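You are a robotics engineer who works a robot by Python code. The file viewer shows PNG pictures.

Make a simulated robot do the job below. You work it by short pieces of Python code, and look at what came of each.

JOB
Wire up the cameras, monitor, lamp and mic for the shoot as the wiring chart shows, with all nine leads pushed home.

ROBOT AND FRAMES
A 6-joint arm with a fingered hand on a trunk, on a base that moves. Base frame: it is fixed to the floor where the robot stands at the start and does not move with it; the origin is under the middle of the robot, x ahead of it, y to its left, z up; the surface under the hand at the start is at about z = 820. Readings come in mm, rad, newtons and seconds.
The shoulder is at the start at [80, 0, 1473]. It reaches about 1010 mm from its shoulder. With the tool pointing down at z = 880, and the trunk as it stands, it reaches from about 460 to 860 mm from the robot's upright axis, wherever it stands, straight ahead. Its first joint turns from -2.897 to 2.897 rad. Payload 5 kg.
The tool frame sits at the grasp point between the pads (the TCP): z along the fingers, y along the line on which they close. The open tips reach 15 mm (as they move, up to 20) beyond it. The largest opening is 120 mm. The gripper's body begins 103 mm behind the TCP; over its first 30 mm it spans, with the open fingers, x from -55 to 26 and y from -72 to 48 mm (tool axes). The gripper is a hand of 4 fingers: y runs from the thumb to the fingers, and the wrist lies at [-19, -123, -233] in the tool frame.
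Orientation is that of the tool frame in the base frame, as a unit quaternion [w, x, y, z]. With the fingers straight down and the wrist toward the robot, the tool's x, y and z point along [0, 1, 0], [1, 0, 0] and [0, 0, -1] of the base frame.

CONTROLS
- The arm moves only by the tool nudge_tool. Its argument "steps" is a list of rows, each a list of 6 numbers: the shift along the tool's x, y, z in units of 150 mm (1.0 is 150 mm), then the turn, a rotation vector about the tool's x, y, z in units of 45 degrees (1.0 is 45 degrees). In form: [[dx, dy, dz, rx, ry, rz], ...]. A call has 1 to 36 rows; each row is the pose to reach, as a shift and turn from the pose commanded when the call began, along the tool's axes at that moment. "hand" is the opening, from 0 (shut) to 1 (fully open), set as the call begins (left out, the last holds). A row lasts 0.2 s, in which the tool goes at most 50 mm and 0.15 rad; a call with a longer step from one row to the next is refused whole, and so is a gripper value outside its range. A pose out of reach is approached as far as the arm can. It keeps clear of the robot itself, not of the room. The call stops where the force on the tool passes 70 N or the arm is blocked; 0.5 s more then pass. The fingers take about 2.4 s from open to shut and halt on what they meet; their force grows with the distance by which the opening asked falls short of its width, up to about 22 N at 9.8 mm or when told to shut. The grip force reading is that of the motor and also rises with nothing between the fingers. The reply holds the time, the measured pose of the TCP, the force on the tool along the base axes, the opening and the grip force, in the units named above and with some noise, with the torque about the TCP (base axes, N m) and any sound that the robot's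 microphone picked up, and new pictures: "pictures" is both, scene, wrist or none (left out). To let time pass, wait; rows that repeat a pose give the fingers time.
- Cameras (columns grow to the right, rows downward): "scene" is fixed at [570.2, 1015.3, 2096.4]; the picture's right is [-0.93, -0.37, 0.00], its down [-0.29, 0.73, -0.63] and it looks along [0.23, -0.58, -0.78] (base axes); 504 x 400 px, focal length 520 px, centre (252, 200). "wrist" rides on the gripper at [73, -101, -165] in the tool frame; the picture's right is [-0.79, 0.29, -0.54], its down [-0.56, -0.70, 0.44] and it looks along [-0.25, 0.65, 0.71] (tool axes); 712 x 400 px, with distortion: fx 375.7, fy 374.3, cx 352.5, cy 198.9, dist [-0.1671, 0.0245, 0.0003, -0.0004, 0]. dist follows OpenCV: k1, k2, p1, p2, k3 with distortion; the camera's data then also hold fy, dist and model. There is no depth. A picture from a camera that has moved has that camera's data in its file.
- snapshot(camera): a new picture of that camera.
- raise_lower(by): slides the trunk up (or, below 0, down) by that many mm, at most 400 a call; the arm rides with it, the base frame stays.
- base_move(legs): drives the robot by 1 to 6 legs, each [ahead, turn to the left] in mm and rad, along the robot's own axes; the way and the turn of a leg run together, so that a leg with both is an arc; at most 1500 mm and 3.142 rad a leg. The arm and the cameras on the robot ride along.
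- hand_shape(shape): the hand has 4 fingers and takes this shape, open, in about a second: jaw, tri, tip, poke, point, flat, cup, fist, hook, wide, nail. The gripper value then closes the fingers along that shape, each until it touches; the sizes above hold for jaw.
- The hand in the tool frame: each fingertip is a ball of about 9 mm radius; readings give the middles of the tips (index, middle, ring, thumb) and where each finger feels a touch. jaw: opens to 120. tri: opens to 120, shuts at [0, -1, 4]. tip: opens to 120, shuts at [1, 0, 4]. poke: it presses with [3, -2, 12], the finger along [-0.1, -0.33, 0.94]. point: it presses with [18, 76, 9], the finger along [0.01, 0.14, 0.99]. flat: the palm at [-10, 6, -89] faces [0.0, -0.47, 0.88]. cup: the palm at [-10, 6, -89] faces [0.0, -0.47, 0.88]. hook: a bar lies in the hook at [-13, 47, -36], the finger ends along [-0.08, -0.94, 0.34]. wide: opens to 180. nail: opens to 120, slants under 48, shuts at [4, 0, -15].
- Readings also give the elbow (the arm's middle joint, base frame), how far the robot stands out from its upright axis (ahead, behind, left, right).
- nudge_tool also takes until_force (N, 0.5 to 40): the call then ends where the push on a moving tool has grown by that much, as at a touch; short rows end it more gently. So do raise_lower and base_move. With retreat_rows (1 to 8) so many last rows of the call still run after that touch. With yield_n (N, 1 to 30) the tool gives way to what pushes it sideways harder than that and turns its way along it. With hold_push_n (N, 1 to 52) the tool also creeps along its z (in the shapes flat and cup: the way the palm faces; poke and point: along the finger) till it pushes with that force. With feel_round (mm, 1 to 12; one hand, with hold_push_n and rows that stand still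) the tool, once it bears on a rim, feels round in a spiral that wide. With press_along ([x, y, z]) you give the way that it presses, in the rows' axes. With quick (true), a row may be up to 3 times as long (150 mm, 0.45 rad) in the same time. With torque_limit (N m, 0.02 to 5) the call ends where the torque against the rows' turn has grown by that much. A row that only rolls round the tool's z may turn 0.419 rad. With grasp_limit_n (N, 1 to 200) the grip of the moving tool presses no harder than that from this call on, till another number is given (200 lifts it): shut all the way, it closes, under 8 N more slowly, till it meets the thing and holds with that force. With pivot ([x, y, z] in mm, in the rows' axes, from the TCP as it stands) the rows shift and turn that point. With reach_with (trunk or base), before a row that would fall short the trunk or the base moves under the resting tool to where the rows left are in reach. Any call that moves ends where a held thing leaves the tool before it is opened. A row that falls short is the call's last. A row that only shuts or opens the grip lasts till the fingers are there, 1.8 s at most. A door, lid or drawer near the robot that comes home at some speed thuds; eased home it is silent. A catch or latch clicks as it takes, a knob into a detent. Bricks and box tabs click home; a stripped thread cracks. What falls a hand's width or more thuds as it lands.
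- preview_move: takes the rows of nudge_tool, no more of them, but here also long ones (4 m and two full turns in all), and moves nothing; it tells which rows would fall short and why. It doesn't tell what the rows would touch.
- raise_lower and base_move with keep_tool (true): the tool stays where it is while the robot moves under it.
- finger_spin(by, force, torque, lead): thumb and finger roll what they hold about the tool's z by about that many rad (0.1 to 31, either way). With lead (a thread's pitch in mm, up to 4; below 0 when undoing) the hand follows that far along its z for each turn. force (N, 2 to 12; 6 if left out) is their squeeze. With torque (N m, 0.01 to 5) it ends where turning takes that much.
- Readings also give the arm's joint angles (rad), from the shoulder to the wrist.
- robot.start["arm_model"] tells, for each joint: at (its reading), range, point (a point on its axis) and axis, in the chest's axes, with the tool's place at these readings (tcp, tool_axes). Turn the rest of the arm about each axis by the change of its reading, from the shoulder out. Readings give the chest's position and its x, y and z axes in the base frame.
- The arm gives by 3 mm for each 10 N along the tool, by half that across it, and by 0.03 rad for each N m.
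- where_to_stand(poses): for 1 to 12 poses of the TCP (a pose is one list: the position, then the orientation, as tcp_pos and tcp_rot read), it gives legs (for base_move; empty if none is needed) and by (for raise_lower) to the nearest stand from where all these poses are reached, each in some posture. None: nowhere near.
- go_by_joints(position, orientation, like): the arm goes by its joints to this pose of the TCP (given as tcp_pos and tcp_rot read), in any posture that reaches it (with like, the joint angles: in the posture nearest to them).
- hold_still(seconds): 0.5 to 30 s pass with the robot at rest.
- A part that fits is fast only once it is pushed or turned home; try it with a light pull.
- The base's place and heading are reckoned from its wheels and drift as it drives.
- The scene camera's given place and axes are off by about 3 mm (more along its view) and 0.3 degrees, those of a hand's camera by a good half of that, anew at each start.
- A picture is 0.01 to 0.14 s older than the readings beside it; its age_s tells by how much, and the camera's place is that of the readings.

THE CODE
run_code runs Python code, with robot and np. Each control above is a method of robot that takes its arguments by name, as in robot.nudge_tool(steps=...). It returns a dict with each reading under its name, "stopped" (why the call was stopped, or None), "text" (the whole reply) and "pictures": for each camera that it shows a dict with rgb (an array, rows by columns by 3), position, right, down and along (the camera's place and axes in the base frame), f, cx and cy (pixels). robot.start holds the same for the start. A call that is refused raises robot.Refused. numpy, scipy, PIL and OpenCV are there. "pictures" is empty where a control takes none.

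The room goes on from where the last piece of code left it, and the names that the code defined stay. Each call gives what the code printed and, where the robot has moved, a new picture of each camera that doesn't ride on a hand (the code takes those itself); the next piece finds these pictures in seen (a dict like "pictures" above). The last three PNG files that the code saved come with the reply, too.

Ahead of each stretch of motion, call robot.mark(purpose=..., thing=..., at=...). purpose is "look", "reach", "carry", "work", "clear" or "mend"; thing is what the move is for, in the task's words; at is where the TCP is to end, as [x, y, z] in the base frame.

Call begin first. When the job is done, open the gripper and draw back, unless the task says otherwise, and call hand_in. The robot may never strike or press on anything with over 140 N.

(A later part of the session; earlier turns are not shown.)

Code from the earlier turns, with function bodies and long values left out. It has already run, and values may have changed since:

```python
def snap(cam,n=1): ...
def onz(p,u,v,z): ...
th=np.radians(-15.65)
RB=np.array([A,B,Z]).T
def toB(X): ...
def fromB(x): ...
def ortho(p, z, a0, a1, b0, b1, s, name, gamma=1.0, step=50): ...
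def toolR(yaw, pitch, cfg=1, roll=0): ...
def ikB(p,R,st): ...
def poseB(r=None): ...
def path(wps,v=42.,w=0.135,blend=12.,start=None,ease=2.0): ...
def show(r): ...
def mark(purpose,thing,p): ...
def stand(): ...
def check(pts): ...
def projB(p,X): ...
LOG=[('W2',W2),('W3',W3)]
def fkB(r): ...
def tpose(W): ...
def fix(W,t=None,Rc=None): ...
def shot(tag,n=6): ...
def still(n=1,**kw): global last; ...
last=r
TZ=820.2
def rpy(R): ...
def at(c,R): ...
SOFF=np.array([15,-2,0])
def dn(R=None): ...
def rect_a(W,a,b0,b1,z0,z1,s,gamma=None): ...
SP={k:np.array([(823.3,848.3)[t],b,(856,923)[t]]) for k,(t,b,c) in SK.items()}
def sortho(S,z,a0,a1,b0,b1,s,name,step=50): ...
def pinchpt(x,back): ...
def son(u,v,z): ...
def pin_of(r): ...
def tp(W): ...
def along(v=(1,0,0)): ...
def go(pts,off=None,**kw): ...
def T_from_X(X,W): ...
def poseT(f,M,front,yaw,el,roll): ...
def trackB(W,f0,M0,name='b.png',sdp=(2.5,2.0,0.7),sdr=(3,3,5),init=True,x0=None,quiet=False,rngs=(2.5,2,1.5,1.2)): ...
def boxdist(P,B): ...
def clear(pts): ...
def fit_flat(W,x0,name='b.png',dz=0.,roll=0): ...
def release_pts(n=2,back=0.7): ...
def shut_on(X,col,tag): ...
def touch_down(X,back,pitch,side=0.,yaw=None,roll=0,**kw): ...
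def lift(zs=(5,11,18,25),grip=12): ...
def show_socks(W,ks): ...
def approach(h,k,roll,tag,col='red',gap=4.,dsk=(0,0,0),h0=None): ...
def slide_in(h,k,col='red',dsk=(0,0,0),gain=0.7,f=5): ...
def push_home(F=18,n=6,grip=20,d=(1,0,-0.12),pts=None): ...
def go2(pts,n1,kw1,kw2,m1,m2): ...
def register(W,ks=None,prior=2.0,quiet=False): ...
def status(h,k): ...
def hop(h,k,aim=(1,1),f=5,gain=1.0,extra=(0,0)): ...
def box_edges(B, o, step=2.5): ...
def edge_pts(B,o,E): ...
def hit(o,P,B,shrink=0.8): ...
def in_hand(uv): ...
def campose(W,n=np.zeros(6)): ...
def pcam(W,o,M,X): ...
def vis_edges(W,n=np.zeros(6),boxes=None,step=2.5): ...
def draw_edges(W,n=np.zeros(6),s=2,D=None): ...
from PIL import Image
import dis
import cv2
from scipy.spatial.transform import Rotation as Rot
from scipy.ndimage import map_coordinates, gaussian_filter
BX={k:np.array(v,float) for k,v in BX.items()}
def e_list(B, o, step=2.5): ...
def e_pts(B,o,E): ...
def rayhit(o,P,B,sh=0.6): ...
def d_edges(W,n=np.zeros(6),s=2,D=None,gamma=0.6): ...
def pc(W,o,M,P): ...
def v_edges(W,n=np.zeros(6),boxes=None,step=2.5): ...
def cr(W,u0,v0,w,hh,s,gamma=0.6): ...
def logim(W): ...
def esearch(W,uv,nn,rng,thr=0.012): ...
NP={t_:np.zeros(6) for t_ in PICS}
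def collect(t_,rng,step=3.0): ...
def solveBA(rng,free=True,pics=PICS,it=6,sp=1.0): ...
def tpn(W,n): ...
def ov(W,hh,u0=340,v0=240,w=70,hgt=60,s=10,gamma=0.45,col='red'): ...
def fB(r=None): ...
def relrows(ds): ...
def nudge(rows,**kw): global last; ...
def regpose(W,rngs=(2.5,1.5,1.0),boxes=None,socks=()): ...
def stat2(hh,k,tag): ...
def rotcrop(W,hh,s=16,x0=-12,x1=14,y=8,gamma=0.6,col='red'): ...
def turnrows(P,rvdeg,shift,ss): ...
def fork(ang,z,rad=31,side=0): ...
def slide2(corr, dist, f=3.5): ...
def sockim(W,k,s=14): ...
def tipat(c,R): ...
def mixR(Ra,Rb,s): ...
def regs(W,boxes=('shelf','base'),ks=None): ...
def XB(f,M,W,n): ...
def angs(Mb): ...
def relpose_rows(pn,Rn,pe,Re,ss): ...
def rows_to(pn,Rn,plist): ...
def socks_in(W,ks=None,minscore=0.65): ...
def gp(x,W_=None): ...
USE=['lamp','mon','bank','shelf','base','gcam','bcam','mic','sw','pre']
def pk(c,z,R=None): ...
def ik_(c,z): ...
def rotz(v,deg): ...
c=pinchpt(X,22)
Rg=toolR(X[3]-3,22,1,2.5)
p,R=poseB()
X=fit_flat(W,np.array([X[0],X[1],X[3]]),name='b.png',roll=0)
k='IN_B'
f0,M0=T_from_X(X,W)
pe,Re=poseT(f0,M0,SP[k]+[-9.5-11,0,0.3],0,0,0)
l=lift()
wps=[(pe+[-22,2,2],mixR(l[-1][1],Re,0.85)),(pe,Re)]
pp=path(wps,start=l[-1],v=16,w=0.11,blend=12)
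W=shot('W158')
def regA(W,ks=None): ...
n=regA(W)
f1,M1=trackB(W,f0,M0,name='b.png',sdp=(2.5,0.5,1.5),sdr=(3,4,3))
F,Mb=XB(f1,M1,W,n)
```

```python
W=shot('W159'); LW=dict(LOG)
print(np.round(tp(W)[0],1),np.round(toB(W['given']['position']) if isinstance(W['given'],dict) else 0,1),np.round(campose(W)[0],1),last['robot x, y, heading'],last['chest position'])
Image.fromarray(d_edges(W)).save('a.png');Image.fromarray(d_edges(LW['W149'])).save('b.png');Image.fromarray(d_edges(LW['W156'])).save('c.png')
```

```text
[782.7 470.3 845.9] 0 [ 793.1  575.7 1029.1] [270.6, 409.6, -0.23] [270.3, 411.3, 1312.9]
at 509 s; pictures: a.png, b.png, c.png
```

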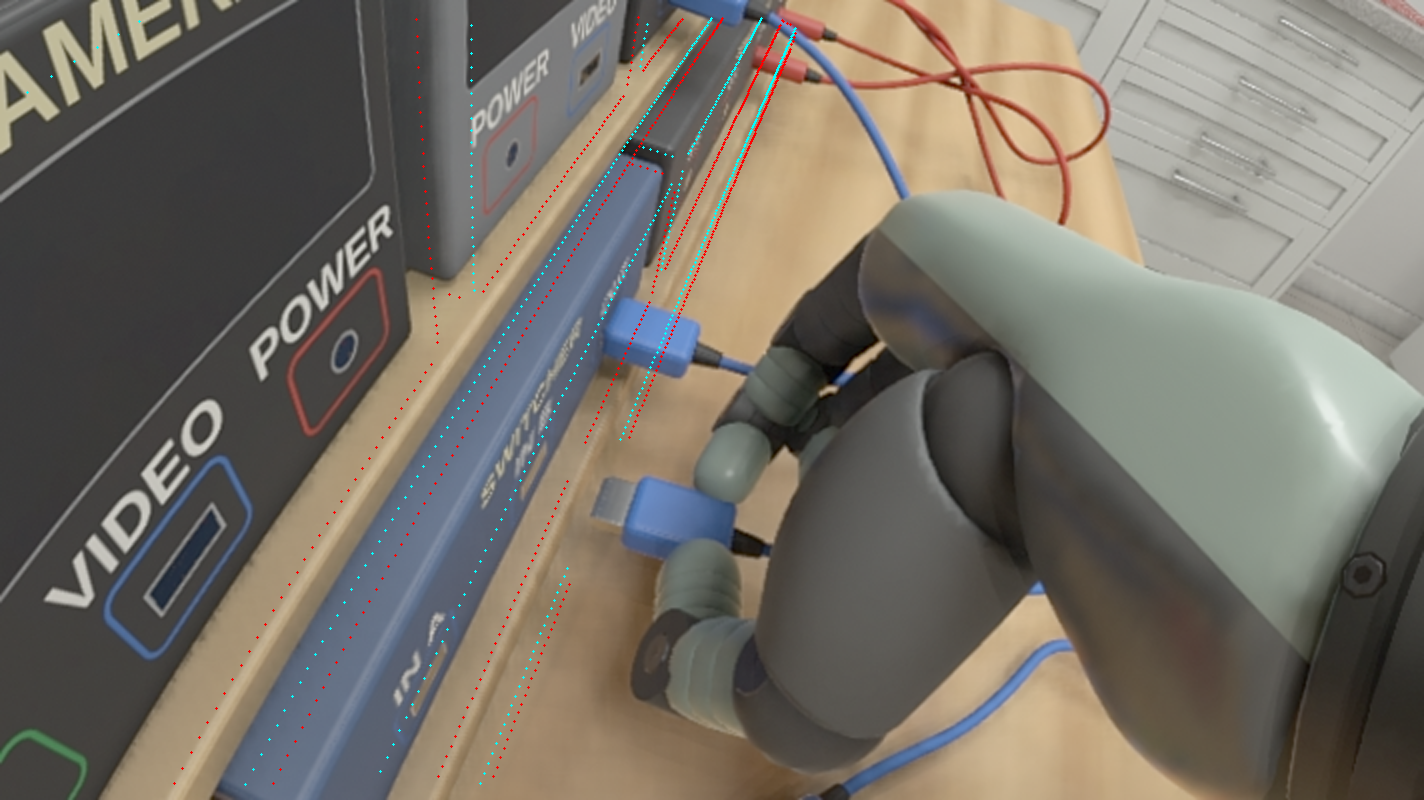

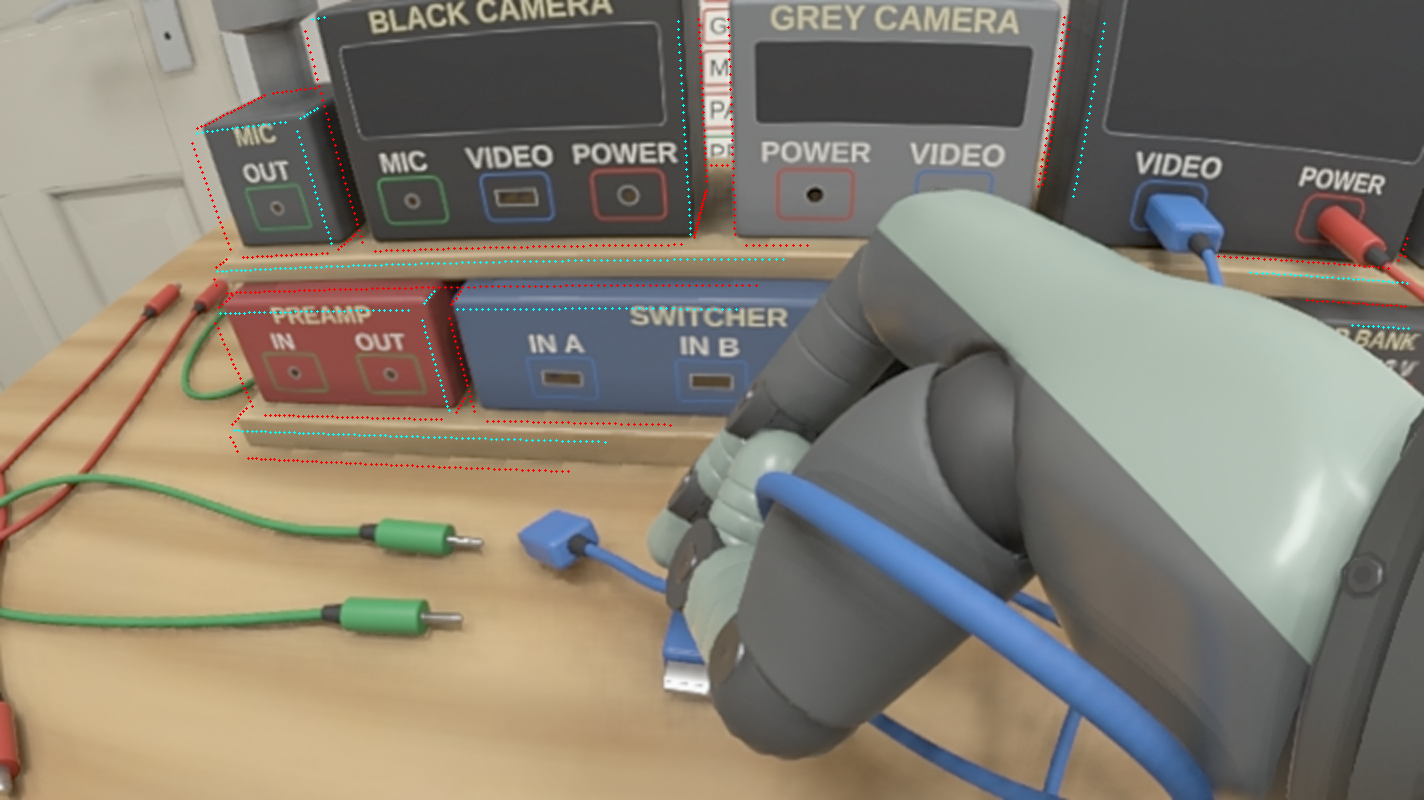

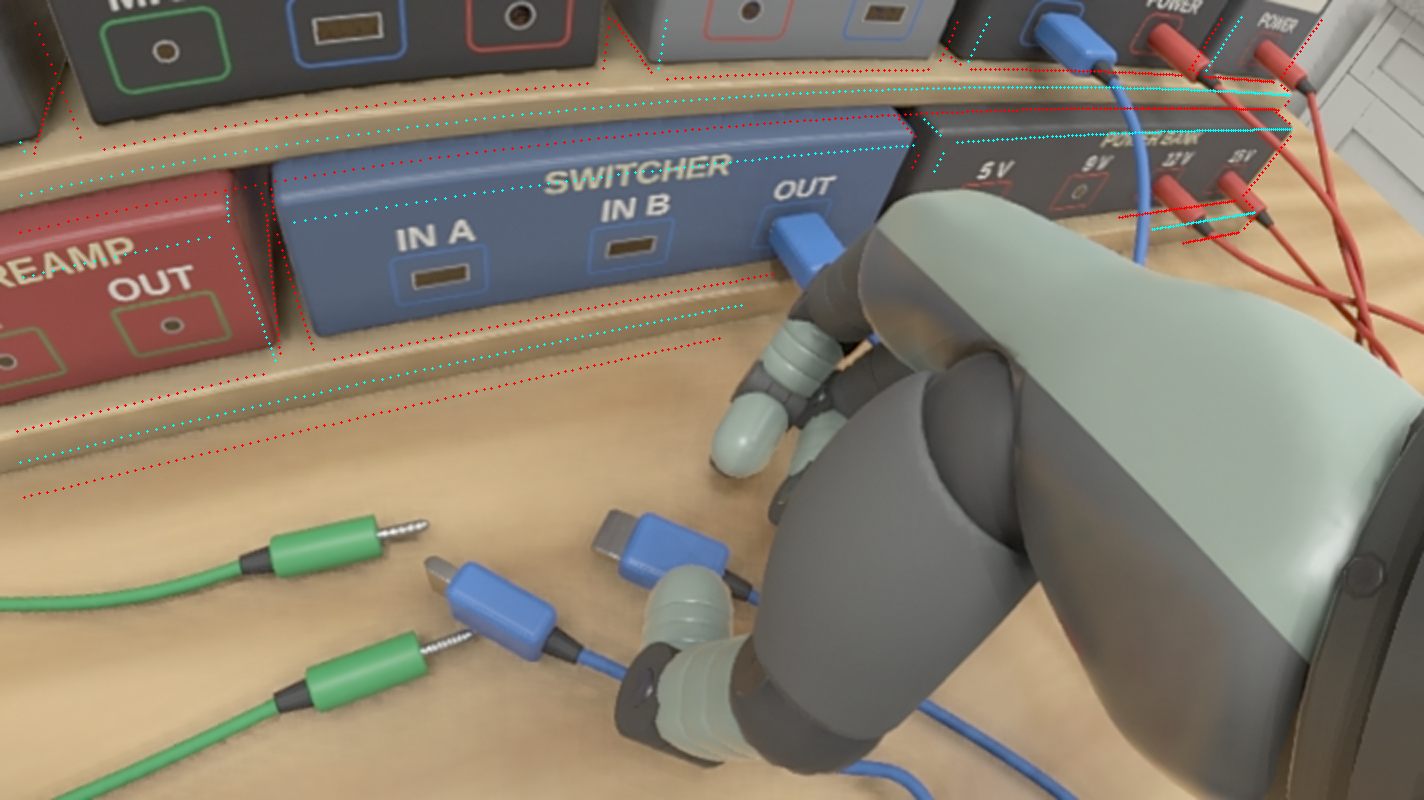

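```python
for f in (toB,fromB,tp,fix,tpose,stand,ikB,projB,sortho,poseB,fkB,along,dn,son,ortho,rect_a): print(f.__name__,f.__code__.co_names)
dis.dis(toB); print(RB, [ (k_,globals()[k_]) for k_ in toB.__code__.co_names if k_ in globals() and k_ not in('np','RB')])
print(W['tp'])
dis.dis(stand)
```

```text
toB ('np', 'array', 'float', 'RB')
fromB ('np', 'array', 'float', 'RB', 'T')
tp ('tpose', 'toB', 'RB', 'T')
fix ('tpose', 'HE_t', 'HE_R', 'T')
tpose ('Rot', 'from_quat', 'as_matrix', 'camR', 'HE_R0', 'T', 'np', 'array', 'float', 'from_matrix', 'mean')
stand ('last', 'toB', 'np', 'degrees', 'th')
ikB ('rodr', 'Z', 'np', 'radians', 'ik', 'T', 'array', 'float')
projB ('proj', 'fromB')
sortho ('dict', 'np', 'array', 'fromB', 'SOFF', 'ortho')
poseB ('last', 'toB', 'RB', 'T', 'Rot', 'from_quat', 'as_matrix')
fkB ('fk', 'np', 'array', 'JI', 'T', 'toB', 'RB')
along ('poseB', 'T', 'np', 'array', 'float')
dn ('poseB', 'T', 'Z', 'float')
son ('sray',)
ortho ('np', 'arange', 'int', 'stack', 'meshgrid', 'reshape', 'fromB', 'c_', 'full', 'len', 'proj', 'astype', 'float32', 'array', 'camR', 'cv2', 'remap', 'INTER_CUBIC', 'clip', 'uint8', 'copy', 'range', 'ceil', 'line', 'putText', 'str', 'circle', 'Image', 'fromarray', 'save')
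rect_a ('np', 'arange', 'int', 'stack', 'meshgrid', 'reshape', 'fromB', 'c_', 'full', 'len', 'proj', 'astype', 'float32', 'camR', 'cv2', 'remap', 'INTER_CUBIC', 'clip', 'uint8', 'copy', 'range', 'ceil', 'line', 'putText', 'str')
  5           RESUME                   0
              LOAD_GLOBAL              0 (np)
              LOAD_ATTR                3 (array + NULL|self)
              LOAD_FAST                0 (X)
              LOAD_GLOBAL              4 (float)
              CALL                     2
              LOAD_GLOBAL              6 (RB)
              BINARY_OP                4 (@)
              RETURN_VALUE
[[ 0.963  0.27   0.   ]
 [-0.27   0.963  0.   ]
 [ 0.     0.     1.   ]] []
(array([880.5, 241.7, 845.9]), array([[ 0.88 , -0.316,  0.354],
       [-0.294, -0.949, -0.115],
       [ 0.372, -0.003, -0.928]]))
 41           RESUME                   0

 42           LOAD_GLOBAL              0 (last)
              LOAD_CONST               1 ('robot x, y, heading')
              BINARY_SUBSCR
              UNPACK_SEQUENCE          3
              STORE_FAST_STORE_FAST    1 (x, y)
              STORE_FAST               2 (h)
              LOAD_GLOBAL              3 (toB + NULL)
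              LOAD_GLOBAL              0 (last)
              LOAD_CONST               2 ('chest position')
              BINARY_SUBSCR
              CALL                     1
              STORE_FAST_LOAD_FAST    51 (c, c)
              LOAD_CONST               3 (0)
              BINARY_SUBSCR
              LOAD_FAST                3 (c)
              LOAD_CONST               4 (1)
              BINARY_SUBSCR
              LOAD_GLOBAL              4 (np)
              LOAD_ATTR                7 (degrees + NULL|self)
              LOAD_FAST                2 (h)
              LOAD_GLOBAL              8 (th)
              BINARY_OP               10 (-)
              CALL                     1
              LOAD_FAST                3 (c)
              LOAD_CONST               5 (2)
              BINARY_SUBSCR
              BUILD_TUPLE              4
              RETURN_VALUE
at 509 s; pictures: none, as the robot has not moved
```

```python
print(SOFF, th, [ (i.opname,i.argrepr) for i in dis.get_instructions(sortho)][:22])
RB0=RB.copy(); th0=th; OB=np.zeros(3)
def toB(X): return (np.array(X,float)-OB)@RB
def fromB(x): return np.array(x,float)@RB.T+OB
def vB(v): return np.array(v,float)@RB
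def fB(r=None):
    r=r or last
    f=r.get('mean force'); return vB(r['contact_force'] if f is None else f)
def loadoff(): return np.array([max(0,-vB(last['contact_force'])[0])/1.7,0,0])
def shift_frame(da,db,dyaw,c=np.array([830.,450,0])):
    # the rack is found at Rz(dyaw)(x-c)+c+(da,db) in the present frame: make that the new origin of coordinates
    global RB,OB,th
    Q=Rot.from_euler('z',dyaw,degrees=True).as_matrix(); t=c+[da,db,0]-Q@c
    OB=OB+RB@t; RB=RB@Q; th=th+np.radians(dyaw)
print(np.degrees(np.arctan2(RB[1,0],RB[0,0])),np.degrees(th))
def frame_fit(tags,rngs=(4,2.5,1.5,1.0),c=np.array([830.,450,0]),sdp=0.8):
    for rng in rngs:
        rowsJ=[];rowsr=[]; per=[]
        N=3+6*len(tags); Hh=np.zeros((N,N)); gq=np.zeros(N); x=np.zeros(N); CC=[]
        for t_ in tags:
            Wk=dict(LOG)[t_]; NP.setdefault(t_,np.zeros(6)); LW[t_]=Wk
            so=socks_in(Wk) if rng<=2.5 else []
            CC.append((Wk,collect(t_,rng),so))
        def rr(i,x):
            Wk,Cc,so=CC[i]; o,M=campose(Wk,NP[tags[i]]+x[3+6*i:9+6*i]); Q=Rot.from_euler('z',x[2],degrees=True).as_matrix()
            o=Q.T@(o-c-[x[0],x[1],0])+c; M=Q.T@M; r=[]
            for k_,E,e,nn,pk_ in Cc:
                P,T=e_pts(BX[k_],o,E); r.append(((pc(Wk,o,M,P)-e)*nn).sum(1)/0.6)
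            for k_,uv in so: r.append((pc(Wk,o,M,SP[k_][None])[0]-uv)/0.2)
            return np.concatenate(r) if r else np.zeros(0)
        for it in range(5):
            Hh=np.zeros((N,N)); gq=np.zeros(N); meds=[]
            for i,t_ in enumerate(tags):
                idx=[0,1,2]+list(range(3+6*i,9+6*i)); r0=rr(i,x); Jm=np.array([(rr(i,x+1e-3*np.eye(N)[j])-r0)/1e-3 for j in idx]).T
                w_=1/(1+(r0/max(1,rng))**2); Hh[np.ix_(idx,idx)]+=Jm.T@(Jm*w_[:,None]); gq[idx]+=Jm.T@(w_*r0); meds.append((round(float(np.median(np.abs(r0))),2),len(r0)))
                ii=np.array(idx[3:]); sd=np.array([sdp]*3+[2,2,2.]); Hh[ii,ii]+=1/sd**2; gq[ii]+=(NP[t_]+x[ii]-[0,0,0,-.7,.5,1.7])/sd**2
            Hh[[0,1,2],[0,1,2]]+=[1e-3,1e-3,1e-1]
            x-=np.linalg.solve(Hh,gq)
        shift_frame(*x[:3],c=c)
        for i,t_ in enumerate(tags): NP[t_]=NP[t_]+x[3+6*i:9+6*i]
        print('rng',rng,np.round(x[:3],2),meds)
shift_frame(7,-1,-1.0)
frame_fit(['W149','W150','W151','W156','W159'])
for t_ in ['W149','W150','W151','W156','W159']: print(t_,np.round(NP[t_],1))
for q in ([824,92,0],[824,474,0],[824,684,0]): print(q,np.round(fromB(q)@RB0-q,1))
Image.fromarray(d_edges(W,NP['W159'])).save('a.png');Image.fromarray(d_edges(LW['W149'],NP['W149'])).save('b.png')
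```

```text
[15 -2  0] -0.27314402793711257 [('RESUME', ''), ('LOAD_GLOBAL', 'dict + NULL'), ('LOAD_FAST', 'S'), ('CALL', ''), ('STORE_FAST', 'S2'), ('LOAD_GLOBAL', 'np'), ('LOAD_ATTR', 'array + NULL|self'), ('LOAD_FAST', 'S'), ('LOAD_CONST', "'position'"), ('BINARY_SUBSCR', ''), ('CALL', ''), ('LOAD_GLOBAL', 'fromB + NULL'), ('LOAD_GLOBAL', 'SOFF'), ('CALL', ''), ('BINARY_OP', '+'), ('LOAD_FAST', 'S2'), ('LOAD_CONST', "'position'"), ('STORE_SUBSCR', ''), ('LOAD_GLOBAL', 'ortho + NULL'), ('LOAD_FAST_LOAD_FAST', 'S2, z'), ('LOAD_FAST_LOAD_FAST', 'a0, a1'), ('LOAD_FAST_LOAD_FAST', 'b0, b1')]
-15.65 -15.65
rng 4 [-0.94  0.79  0.19] [(0.29, 377), (0.15, 304), (0.19, 266), (0.44, 399), (0.21, 278)]
rng 2.5 [-0.05  0.13  0.02] [(0.22, 392), (0.13, 323), (0.16, 274), (0.35, 396), (0.13, 273)]
rng 1.5 [-0.    0.03  0.01] [(0.18, 390), (0.14, 323), (0.16, 261), (0.26, 389), (0.14, 277)]
rng 1.0 [ 0.01 -0.    0.  ] [(0.18, 388), (0.13, 322), (0.14, 260), (0.24, 388), (0.13, 280)]
W149 [ 0.7 -0.8 -0.1 -1.6  0.5  0.9]
W150 [ 0.6 -0.2  0.3 -1.8  0.3  1.8]
W151 [ 0.2 -0.2  0.7 -1.3  1.1  0.8]
W156 [-0.9  0.1 -0.6 -0.6 -1.   1.4]
W159 [-0.7  1.1 -1.2 -2.   4.5  2.8]
[824, 92, 0] [1.1 0.1 0. ]
[824, 474, 0] [6.4 0.  0. ]
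[824, 684, 0] [9.2 0.  0. ]
at 509 s; pictures: a.png, b.png
```

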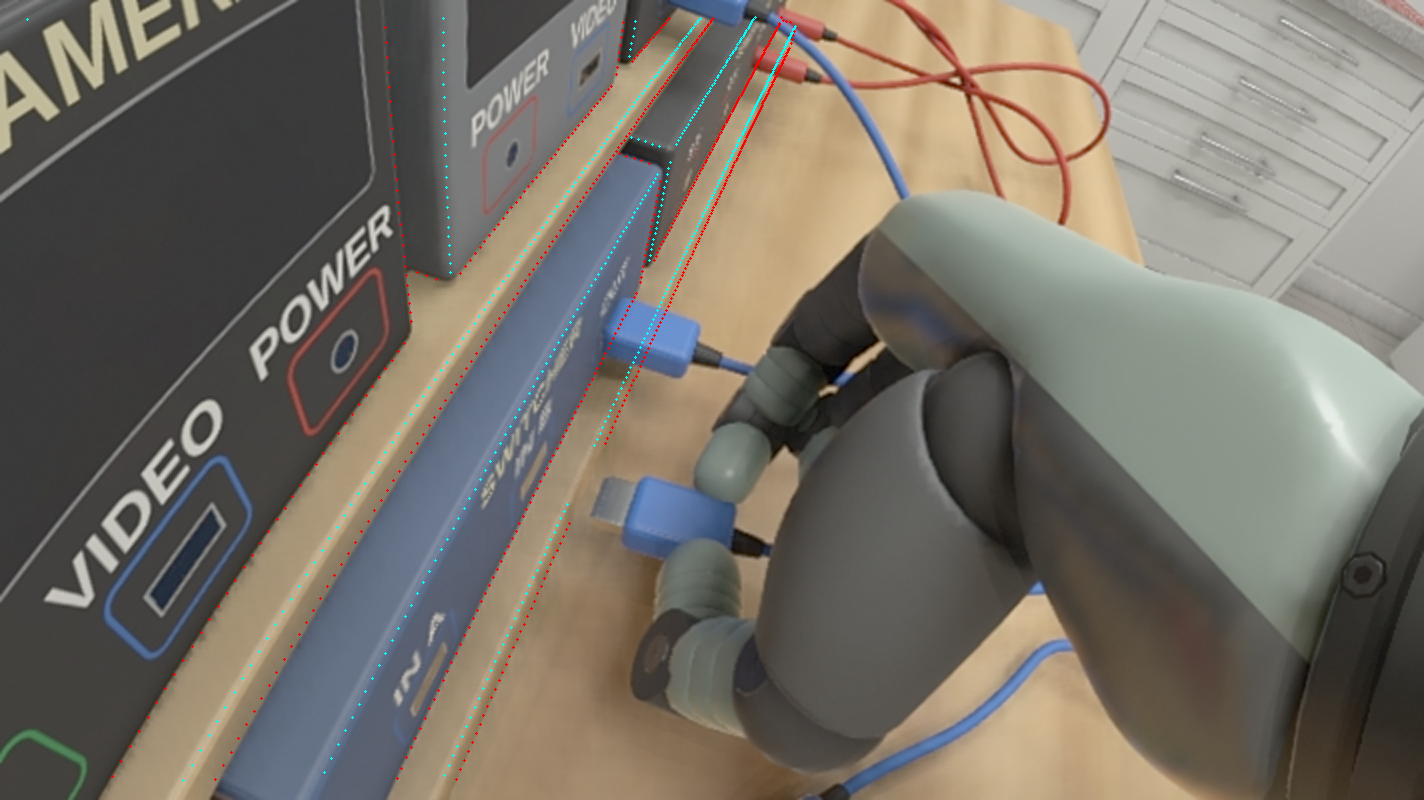

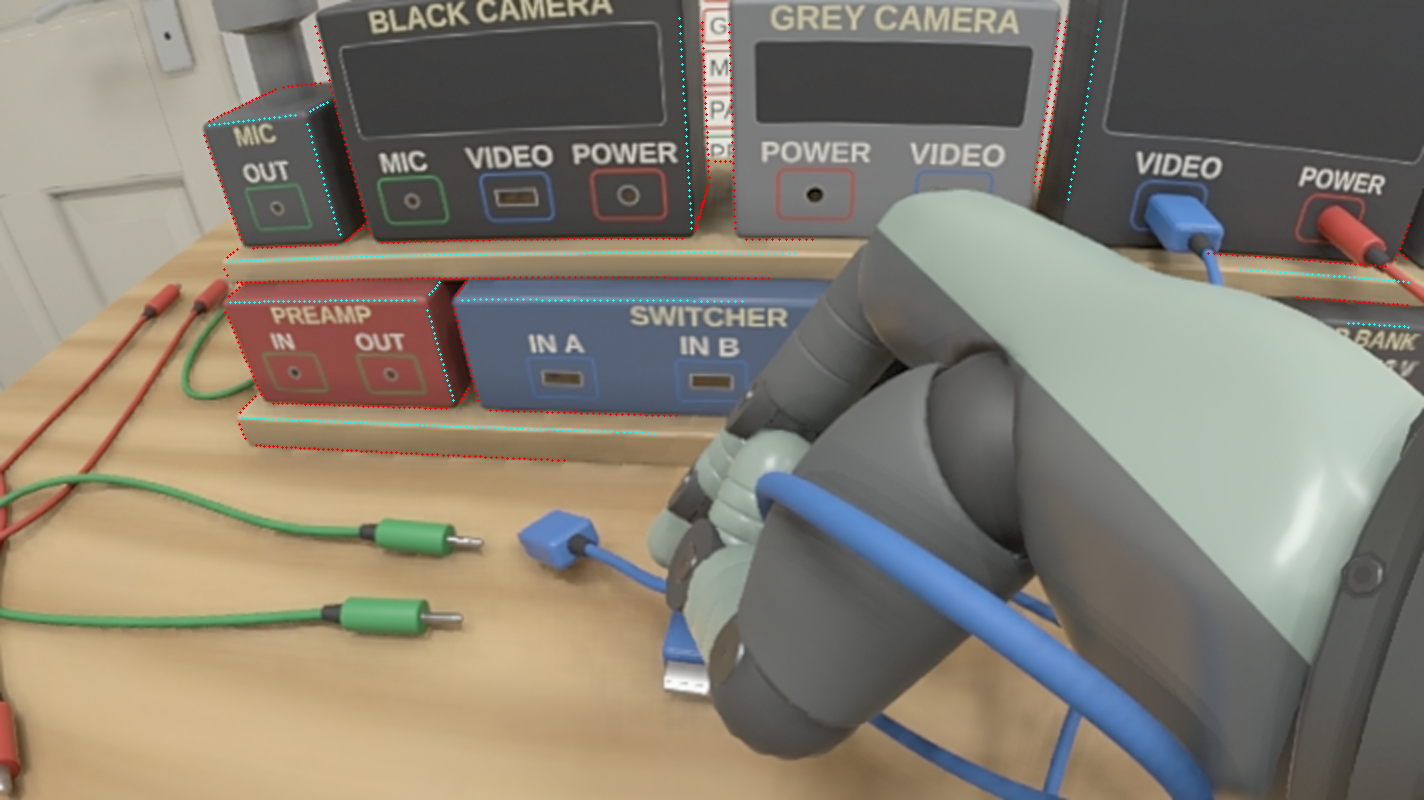

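```python
RBs=RB.copy(); OBs=OB.copy()
def sview(S):
    S2=dict(S); Q=RB@RBs.T
    pos=np.array(S['position'])+RB0@np.array(SOFF,float)
    S2['position']=fromB((pos-OBs)@RBs)
    for a_ in ('right','down','along'): S2[a_]=Q@np.array(S[a_])
    return S2
def sortho(S,z,a0,a1,b0,b1,s,name,step=50): return ortho(sview(S),z,a0,a1,b0,b1,s,name,step=step)
n=regA(W); F,Mb=XB(f1,M1,W,n); print('tip',np.round(F+9.5*Mb[:,0]-SP[k],1),np.round(angs(Mb),1))
pn,Rn=tpn(W,n); pe,Re=poseT(f1,M1,SP[k]+[-9.5-4.5,0,0],0,0,0)
nudge(relpose_rows(pn,Rn,pe,Re,(.25,.55,.8,1,1)),hand=0,grasp_limit_n=18)
W=shot('W160'); n=regA(W)
f2,M2=trackB(W,f1,M1,name='b.png',sdp=(2.5,0.5,1.5),sdr=(3,3,3))
F,Mb=XB(f2,M2,W,n); print('tip',np.round(F+9.5*Mb[:,0]-SP[k],1),np.round(angs(Mb),1))
def slot_ov(W,n,k,f,M,u0=255,v0=215,w=120,hgt=75,s=10):
    im=cr(W,u0,v0,w,hgt,s,0.55).copy(); o,Mc=campose(W,n)
    if k in('IN_A','IN_B','BC_VID','GC_VID'): P=SP[k]+np.array([[0,-8.2,-3.6],[0,8.2,-3.6],[0,8.2,3.6],[0,-8.2,3.6]])
    else:
        ang=np.linspace(0,2*np.pi,40); r_=3.9 if k[-3:]=='PWR' or k[-1]=='V' else 2.9; P=SP[k]+np.c_[0*ang,r_*np.cos(ang),r_*np.sin(ang)]
    cv2.polylines(im,[((pc(W,o,Mc,P)-[u0,v0]+.5)*s).astype(np.int32)],True,(0,255,255),1); return im
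Image.fromarray(slot_ov(W,n,k,f2,M2)).save('a.png')
```

```text
reg [-0.7  1.1 -1.3 -2.1  4.7  2.8] sd [0.04 0.09 0.09] 0.14 334 [('IN_A', [-0.1, 0.0]), ('BC_VID', [0.4, -0.6]), ('BC_PWR', [-0.3, -0.0]), ('GC_PWR', [-0.0, -0.1]), ('GC_VID', [0.0, -0.1])]
tip [-18.2   0.2  -1.7] [1.6 0.8 0. ]
t 510.7 p [790.3 472.  848.4] F [  0.8 -11.5  -0.1] w 10.8 gf 7.7 stop None
   | touch: [[3.9, 7.5, -13.1], -, -, [2.8, -11.3, -17.0]]
reg [-1.  -0.6 -1.8 -1.   1.9  0.8] sd [0.06 0.38 0.26] 0.15 306 []
change [ 0.1  0.   0.1 -0.6 -3.6  2.8] sd [0.2 0.2 0.3 1.6 1.9 1.1] res 0.16 | pinch in plug [-21.6  -0.3   5.4] | bench [811.  475.4 860. ] [ 2.9  4.  -0.5]
tip [-4.1  1.7  2.1] [  3.    3.9 359.5]
at 511 s; pictures: scene, b.png, a.png
```

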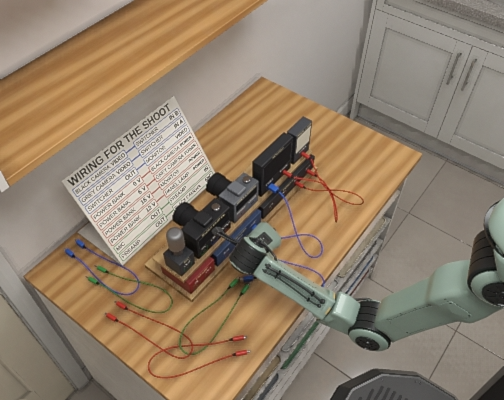

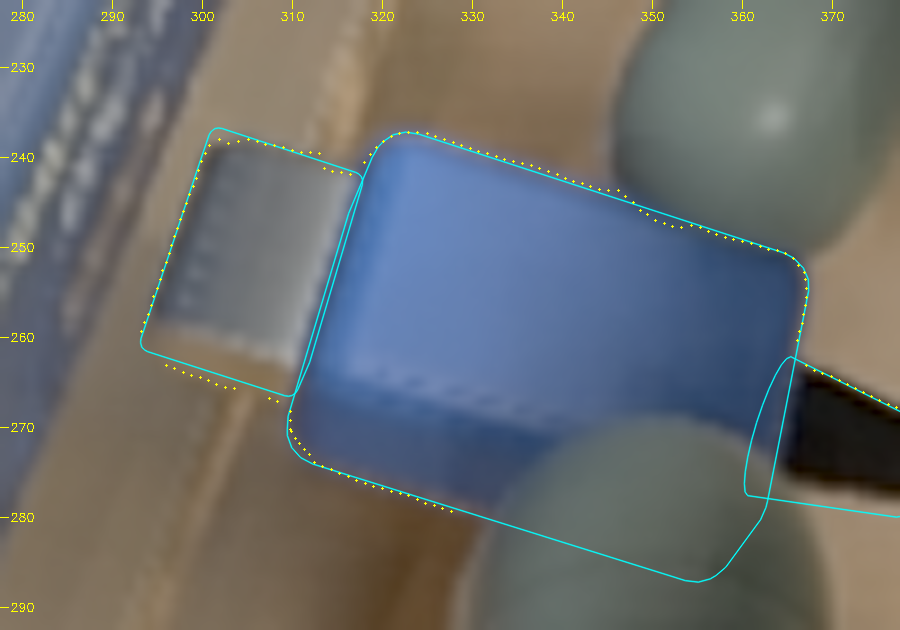

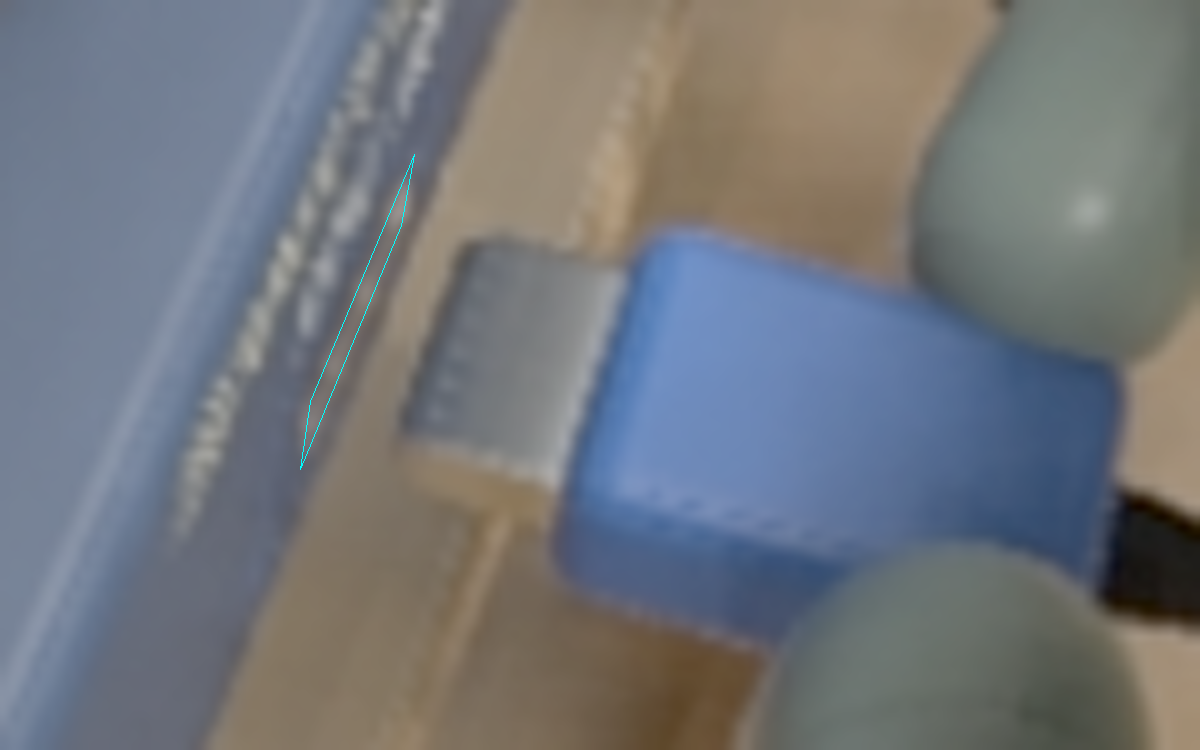

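```python
print(last['contact_force'],last['ft_torque'],last['joint angles'],last['elbow'])
last=robot.hold_still(seconds=0.5); show(last); print(last['contact_force'],last['ft_torque'])
S=snap('scene',6); sortho(S,850,620,900,330,700,3,'a.png',step=50)
Image.fromarray(cr(W,0,0,712,400,2)).save('b.png')
```

```text
[0.6, -0.3, -0.1] [0.05, 0.02, 0.01] [-0.22, 0.333, 0.0, 1.702, -0.756, -1.841, 1.749] [519.5, 393.6, 943.7]
t 511.2 p [790.4 472.  848.5] F [  0.1 -10.7   0.4] w 10.8 gf 8.9 stop None
   | mean force: [-0.01, -0.02, -0.11]
   | touch: [[4.1, 7.7, -13.4], -, -, [3.1, -11.3, -15.8]]
[0.1, 0.6, 0.4] [0.01, -0.03, 0.03]
at 511 s; pictures: scene, a.png, b.png
```

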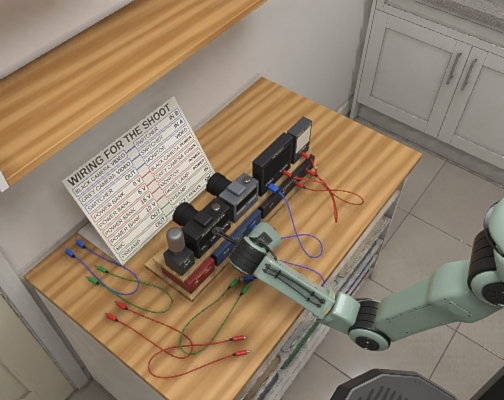

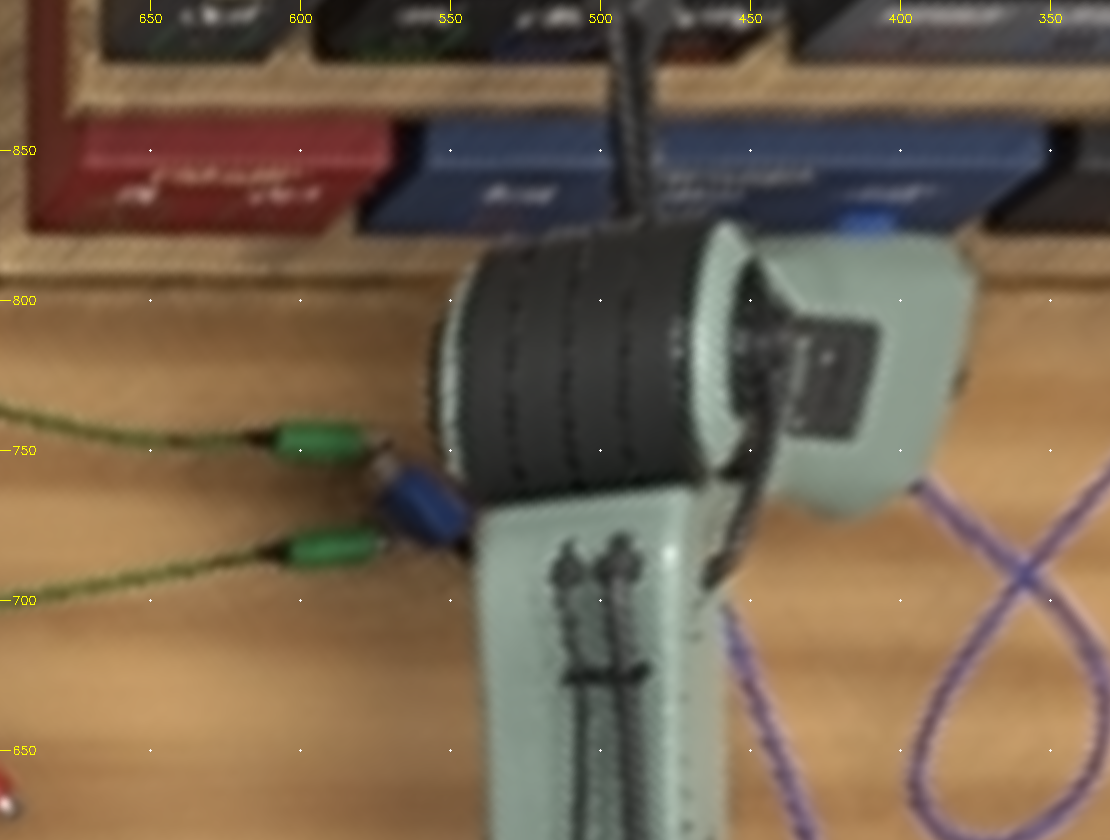

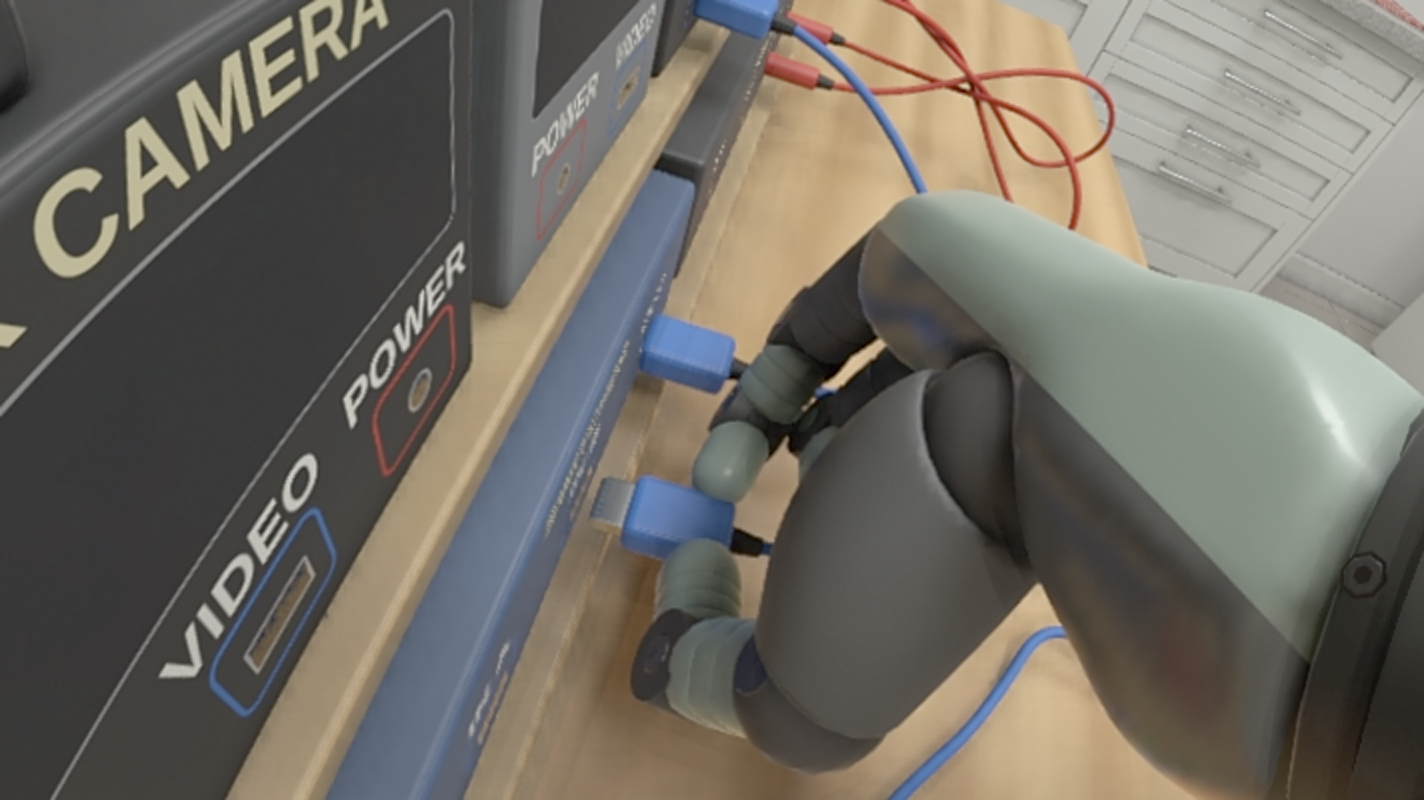

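```python
def show(r):
    p,_=poseB(r)
    print('t',round(r['clock'],1),'p',np.round(p,1),'F',np.round(vB(r['contact_force']),1),'w',r['width'],'gf',r['finger_force'],'stop',(r['stopped'] or '')[:34])
    if r.get('mean force') is not None: print('   | mean F',np.round(vB(r['mean force']),1))
    for ln in r['text'].split('\n'):
        if ln.startswith(('touch','heard')) or 'felt' in ln or 'short' in ln: print('   |',ln[:200])
LW=dict(LOG)
def blueness(W): a=W['f32']/(255. if W['f32'].max()>2 else 1); return (a[...,2]-a[...,0])/(a.sum(2)+0.05)
def edge_scan(W,p0,p1,feat,rng=3,nn_=14):
    p0=np.array(p0,float);p1=np.array(p1,float); t=np.linspace(0,1,nn_)[:,None]; P=p0+(p1-p0)*t; d=(p1-p0)/np.linalg.norm(p1-p0); nv=np.array([-d[1],d[0]])
    s=np.arange(-rng,rng+.01,.1); Q=P[:,None]+s[None,:,None]*nv; pr=map_coordinates(feat,[Q[...,1],Q[...,0]],order=1); g_=np.abs(np.gradient(pr,axis=1)); g_=np.clip(g_-0.4*g_.max(1,keepdims=True),0,None)
    e=(g_*s).sum(1)/g_.sum(1); c=np.polyfit((t[:,0]-.5)*np.linalg.norm(p1-p0),e,1); return round(float(c[1]),2),round(float(np.degrees(c[0])),2)
for t_ in ('W157','W158','W160'):
    Fq=blueness(LW[t_]); print(t_,'top',edge_scan(LW[t_],(326,238),(344,244),Fq),'bottom',edge_scan(LW[t_],(314,273.5),(328,278.5),Fq),'front',edge_scan(LW[t_],(318.5,243),(311,263),Fq),'rear',edge_scan(LW[t_],(367.5,254),(366,261),Fq))
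F,Mb=XB(f1,M1,W,n); print('tip',np.round(F+9.5*Mb[:,0]-SP[k],1),np.round(angs(Mb),1))
o,Mc=campose(W,n)
for uv,z in (((366,232),863),((372,205),866),((376,198),866),((392,190),885)):
    q=toB(onz(W,*uv,z-n[2]))+n[:3]; print(uv,np.round(q-SP[k],1))
```

```text
W157 top (-0.95, -1.85) bottom (-0.78, -2.15) front (0.98, -2.91) rear (-0.89, 0.23)
W158 top (-0.24, -1.35) bottom (0.25, -1.07) front (0.01, -2.35) rear (0.13, -3.18)
W160 top (-0.39, -1.27) bottom (0.59, -2.32) front (0.5, -3.36) rear (0.68, -4.05)
tip [-4.4  0.2  0. ] [0.1 0.3 0.1]
(366, 232) [-36.5 -19.7   6.3]
(372, 205) [-35.5 -37.2   9.3]
(376, 198) [-36.7 -43.3   9.3]
(392, 190) [-42.  -35.4  28.3]
at 511 s; pictures: none, as the robot has not moved
```

```python
mark('work','blue lead into switcher IN B',poseB()[0]+[14,0,0])
nudge(relrows([[2.5,-0.1,0.1],[5,-0.2,0.2],[7,-0.2,0.2],[9,-0.2,0.2]]),until_force=4)
W=shot('W161'); n=regA(W)
f2,M2=trackB(W,f1,M1,name='b.png',sdp=(2.5,0.5,1.0),sdr=(1,2,1))
F,Mb=XB(f2,M2,W,n); print('tip',np.round(F+9.5*Mb[:,0]-SP[k],1),np.round(angs(Mb),1))
Image.fromarray(slot_ov(W,n,k,f2,M2,v0=185,hgt=105)).save('a.png')
```

```text
t 512.5 p [797.6 470.7 848.3] F [-2.9  0.8  0. ] w 10.8 gf 15.3 stop 
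   | touch: [[1.5, 8.1, -10.7], -, -, [2.2, -11.7, -14.0]]
reg [-1.  -0.3 -0.9 -2.3  1.3  1.1] sd [0.06 0.41 0.3 ] 0.2 285 []
change [-0.4  0.2  0.4 -0.1  0.4  2.7] sd [0.2 0.4 0.6 0.4 1.3 0.9] res 0.23 | pinch in plug [-22.1  -0.4   5.5] | bench [817.6 474.3 858.7] [ 2.7 -0.1  0.2]
tip [2.3 0.9 1. ] [ 2.8 -0.2  0. ]
at 513 s; pictures: scene, b.png, a.png
```

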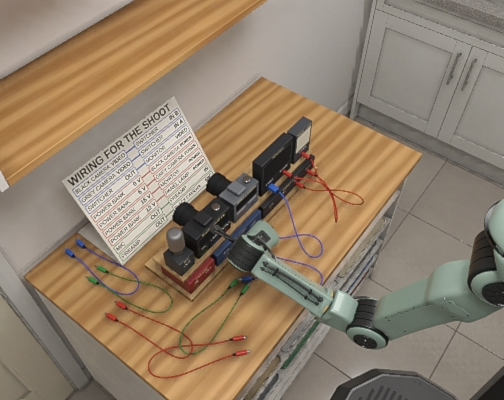

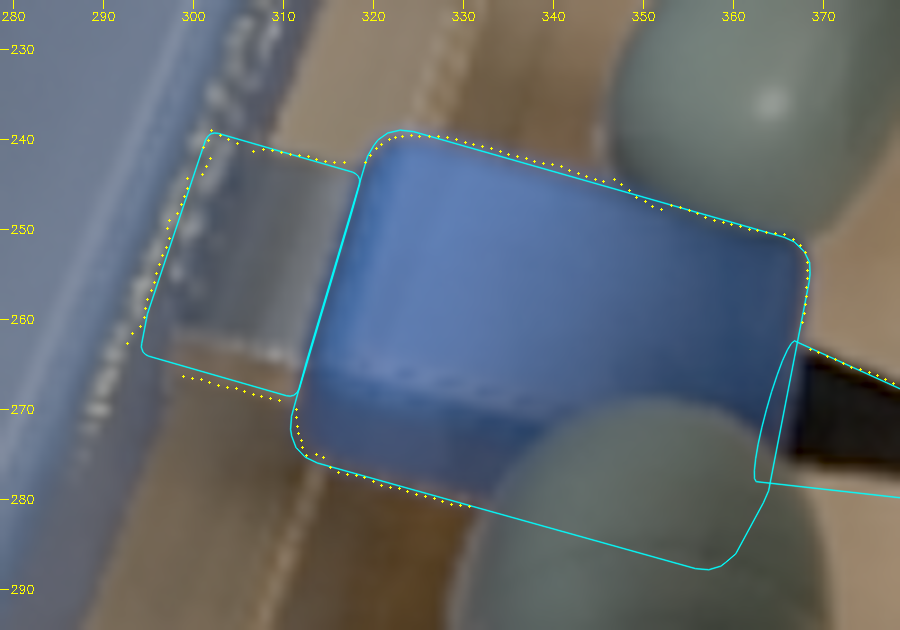

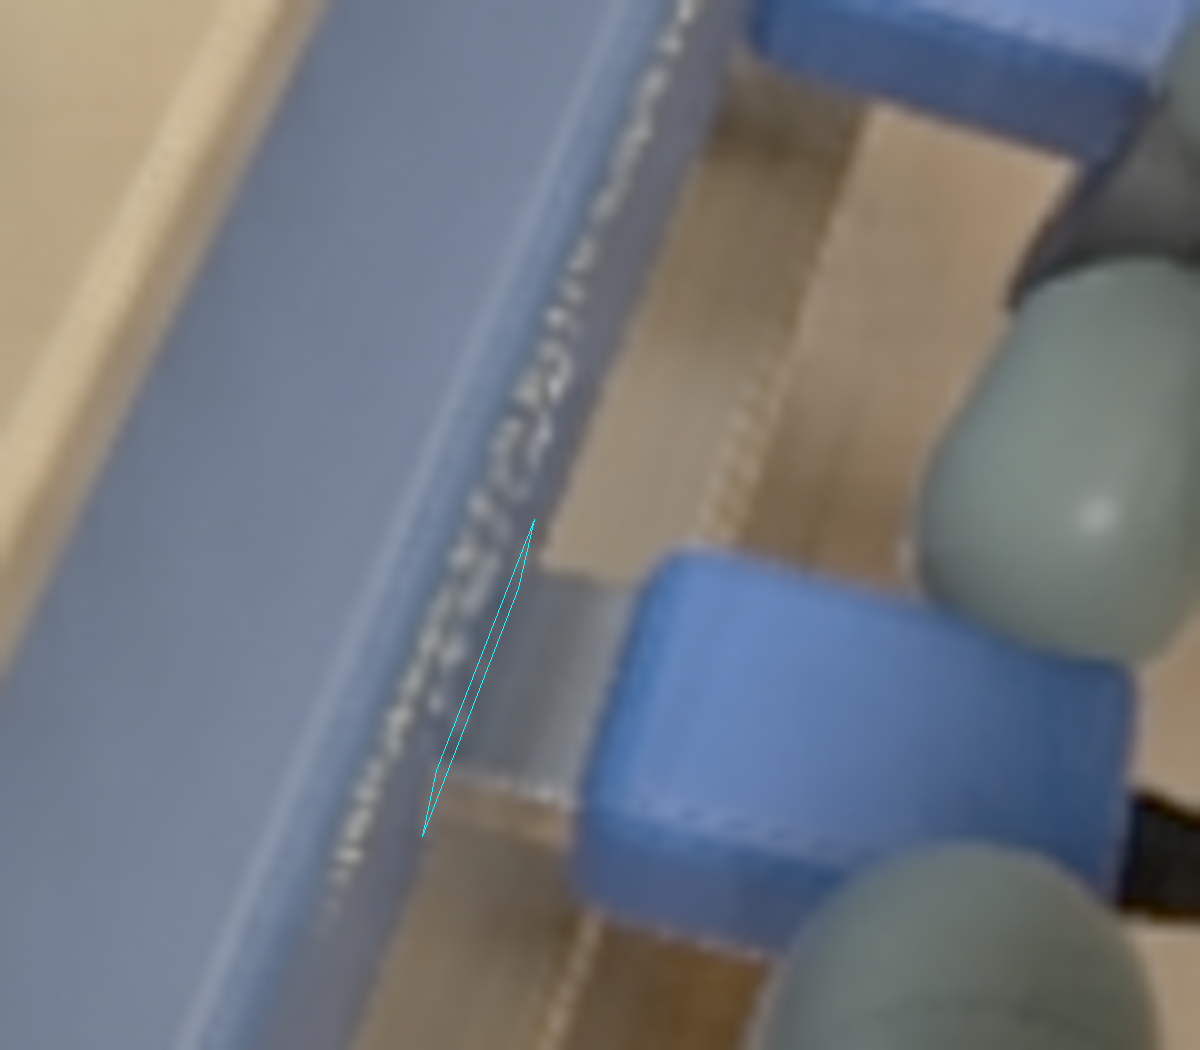

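```python
p,R=poseB(); P=p+R@pin_of(last)
nudge(turnrows(P,np.array([0,0,-4.]),(1.5,1.2,-0.2),(.3,.6,.85,1,1,1)),hold_push_n=17,press_along=along(),grasp_limit_n=22,hand=0)
W=shot('W162'); n=regA(W)
f3,M3=trackB(W,f2,M2,name='b.png',sdp=(3,0.7,1.0),sdr=(1,3,3))
F,Mb=XB(f3,M3,W,n); print('tip',np.round(F+9.5*Mb[:,0]-SP[k],1),np.round(angs(Mb),1))
Image.fromarray(slot_ov(W,n,k,f2,M2,v0=185,hgt=105,u0=275)).save('a.png')
```

```text
t 514.2 p [800.7 472.3 848.1] F [-12.5   0.2   1.1] w 10.5 gf 22.2 stop 
   | mean F [-12.6   0.2   1.3]
   | touch: [[4.8, 8.6, -9.7], -, -, [4.3, -11.3, -11.4]]
reg [ 0.5 -1.  -0.5 -0.9  1.6  1.8] sd [0.05 0.5  0.36] 0.22 316 []
change [-1.5 -1.3  0.2 -0.  -0.1  4.4] sd [0.1 0.3 0.5 0.4 1.  0.8] res 0.25 | pinch in plug [-19.9  -0.7   5.3] | bench [819.2 474.8 858.6] [ 2.9 -0.2 -0.1]
tip [5.5 0.7 1.3] [  3.   -0.3 359.8]
at 514 s; pictures: scene, b.png, a.png
```

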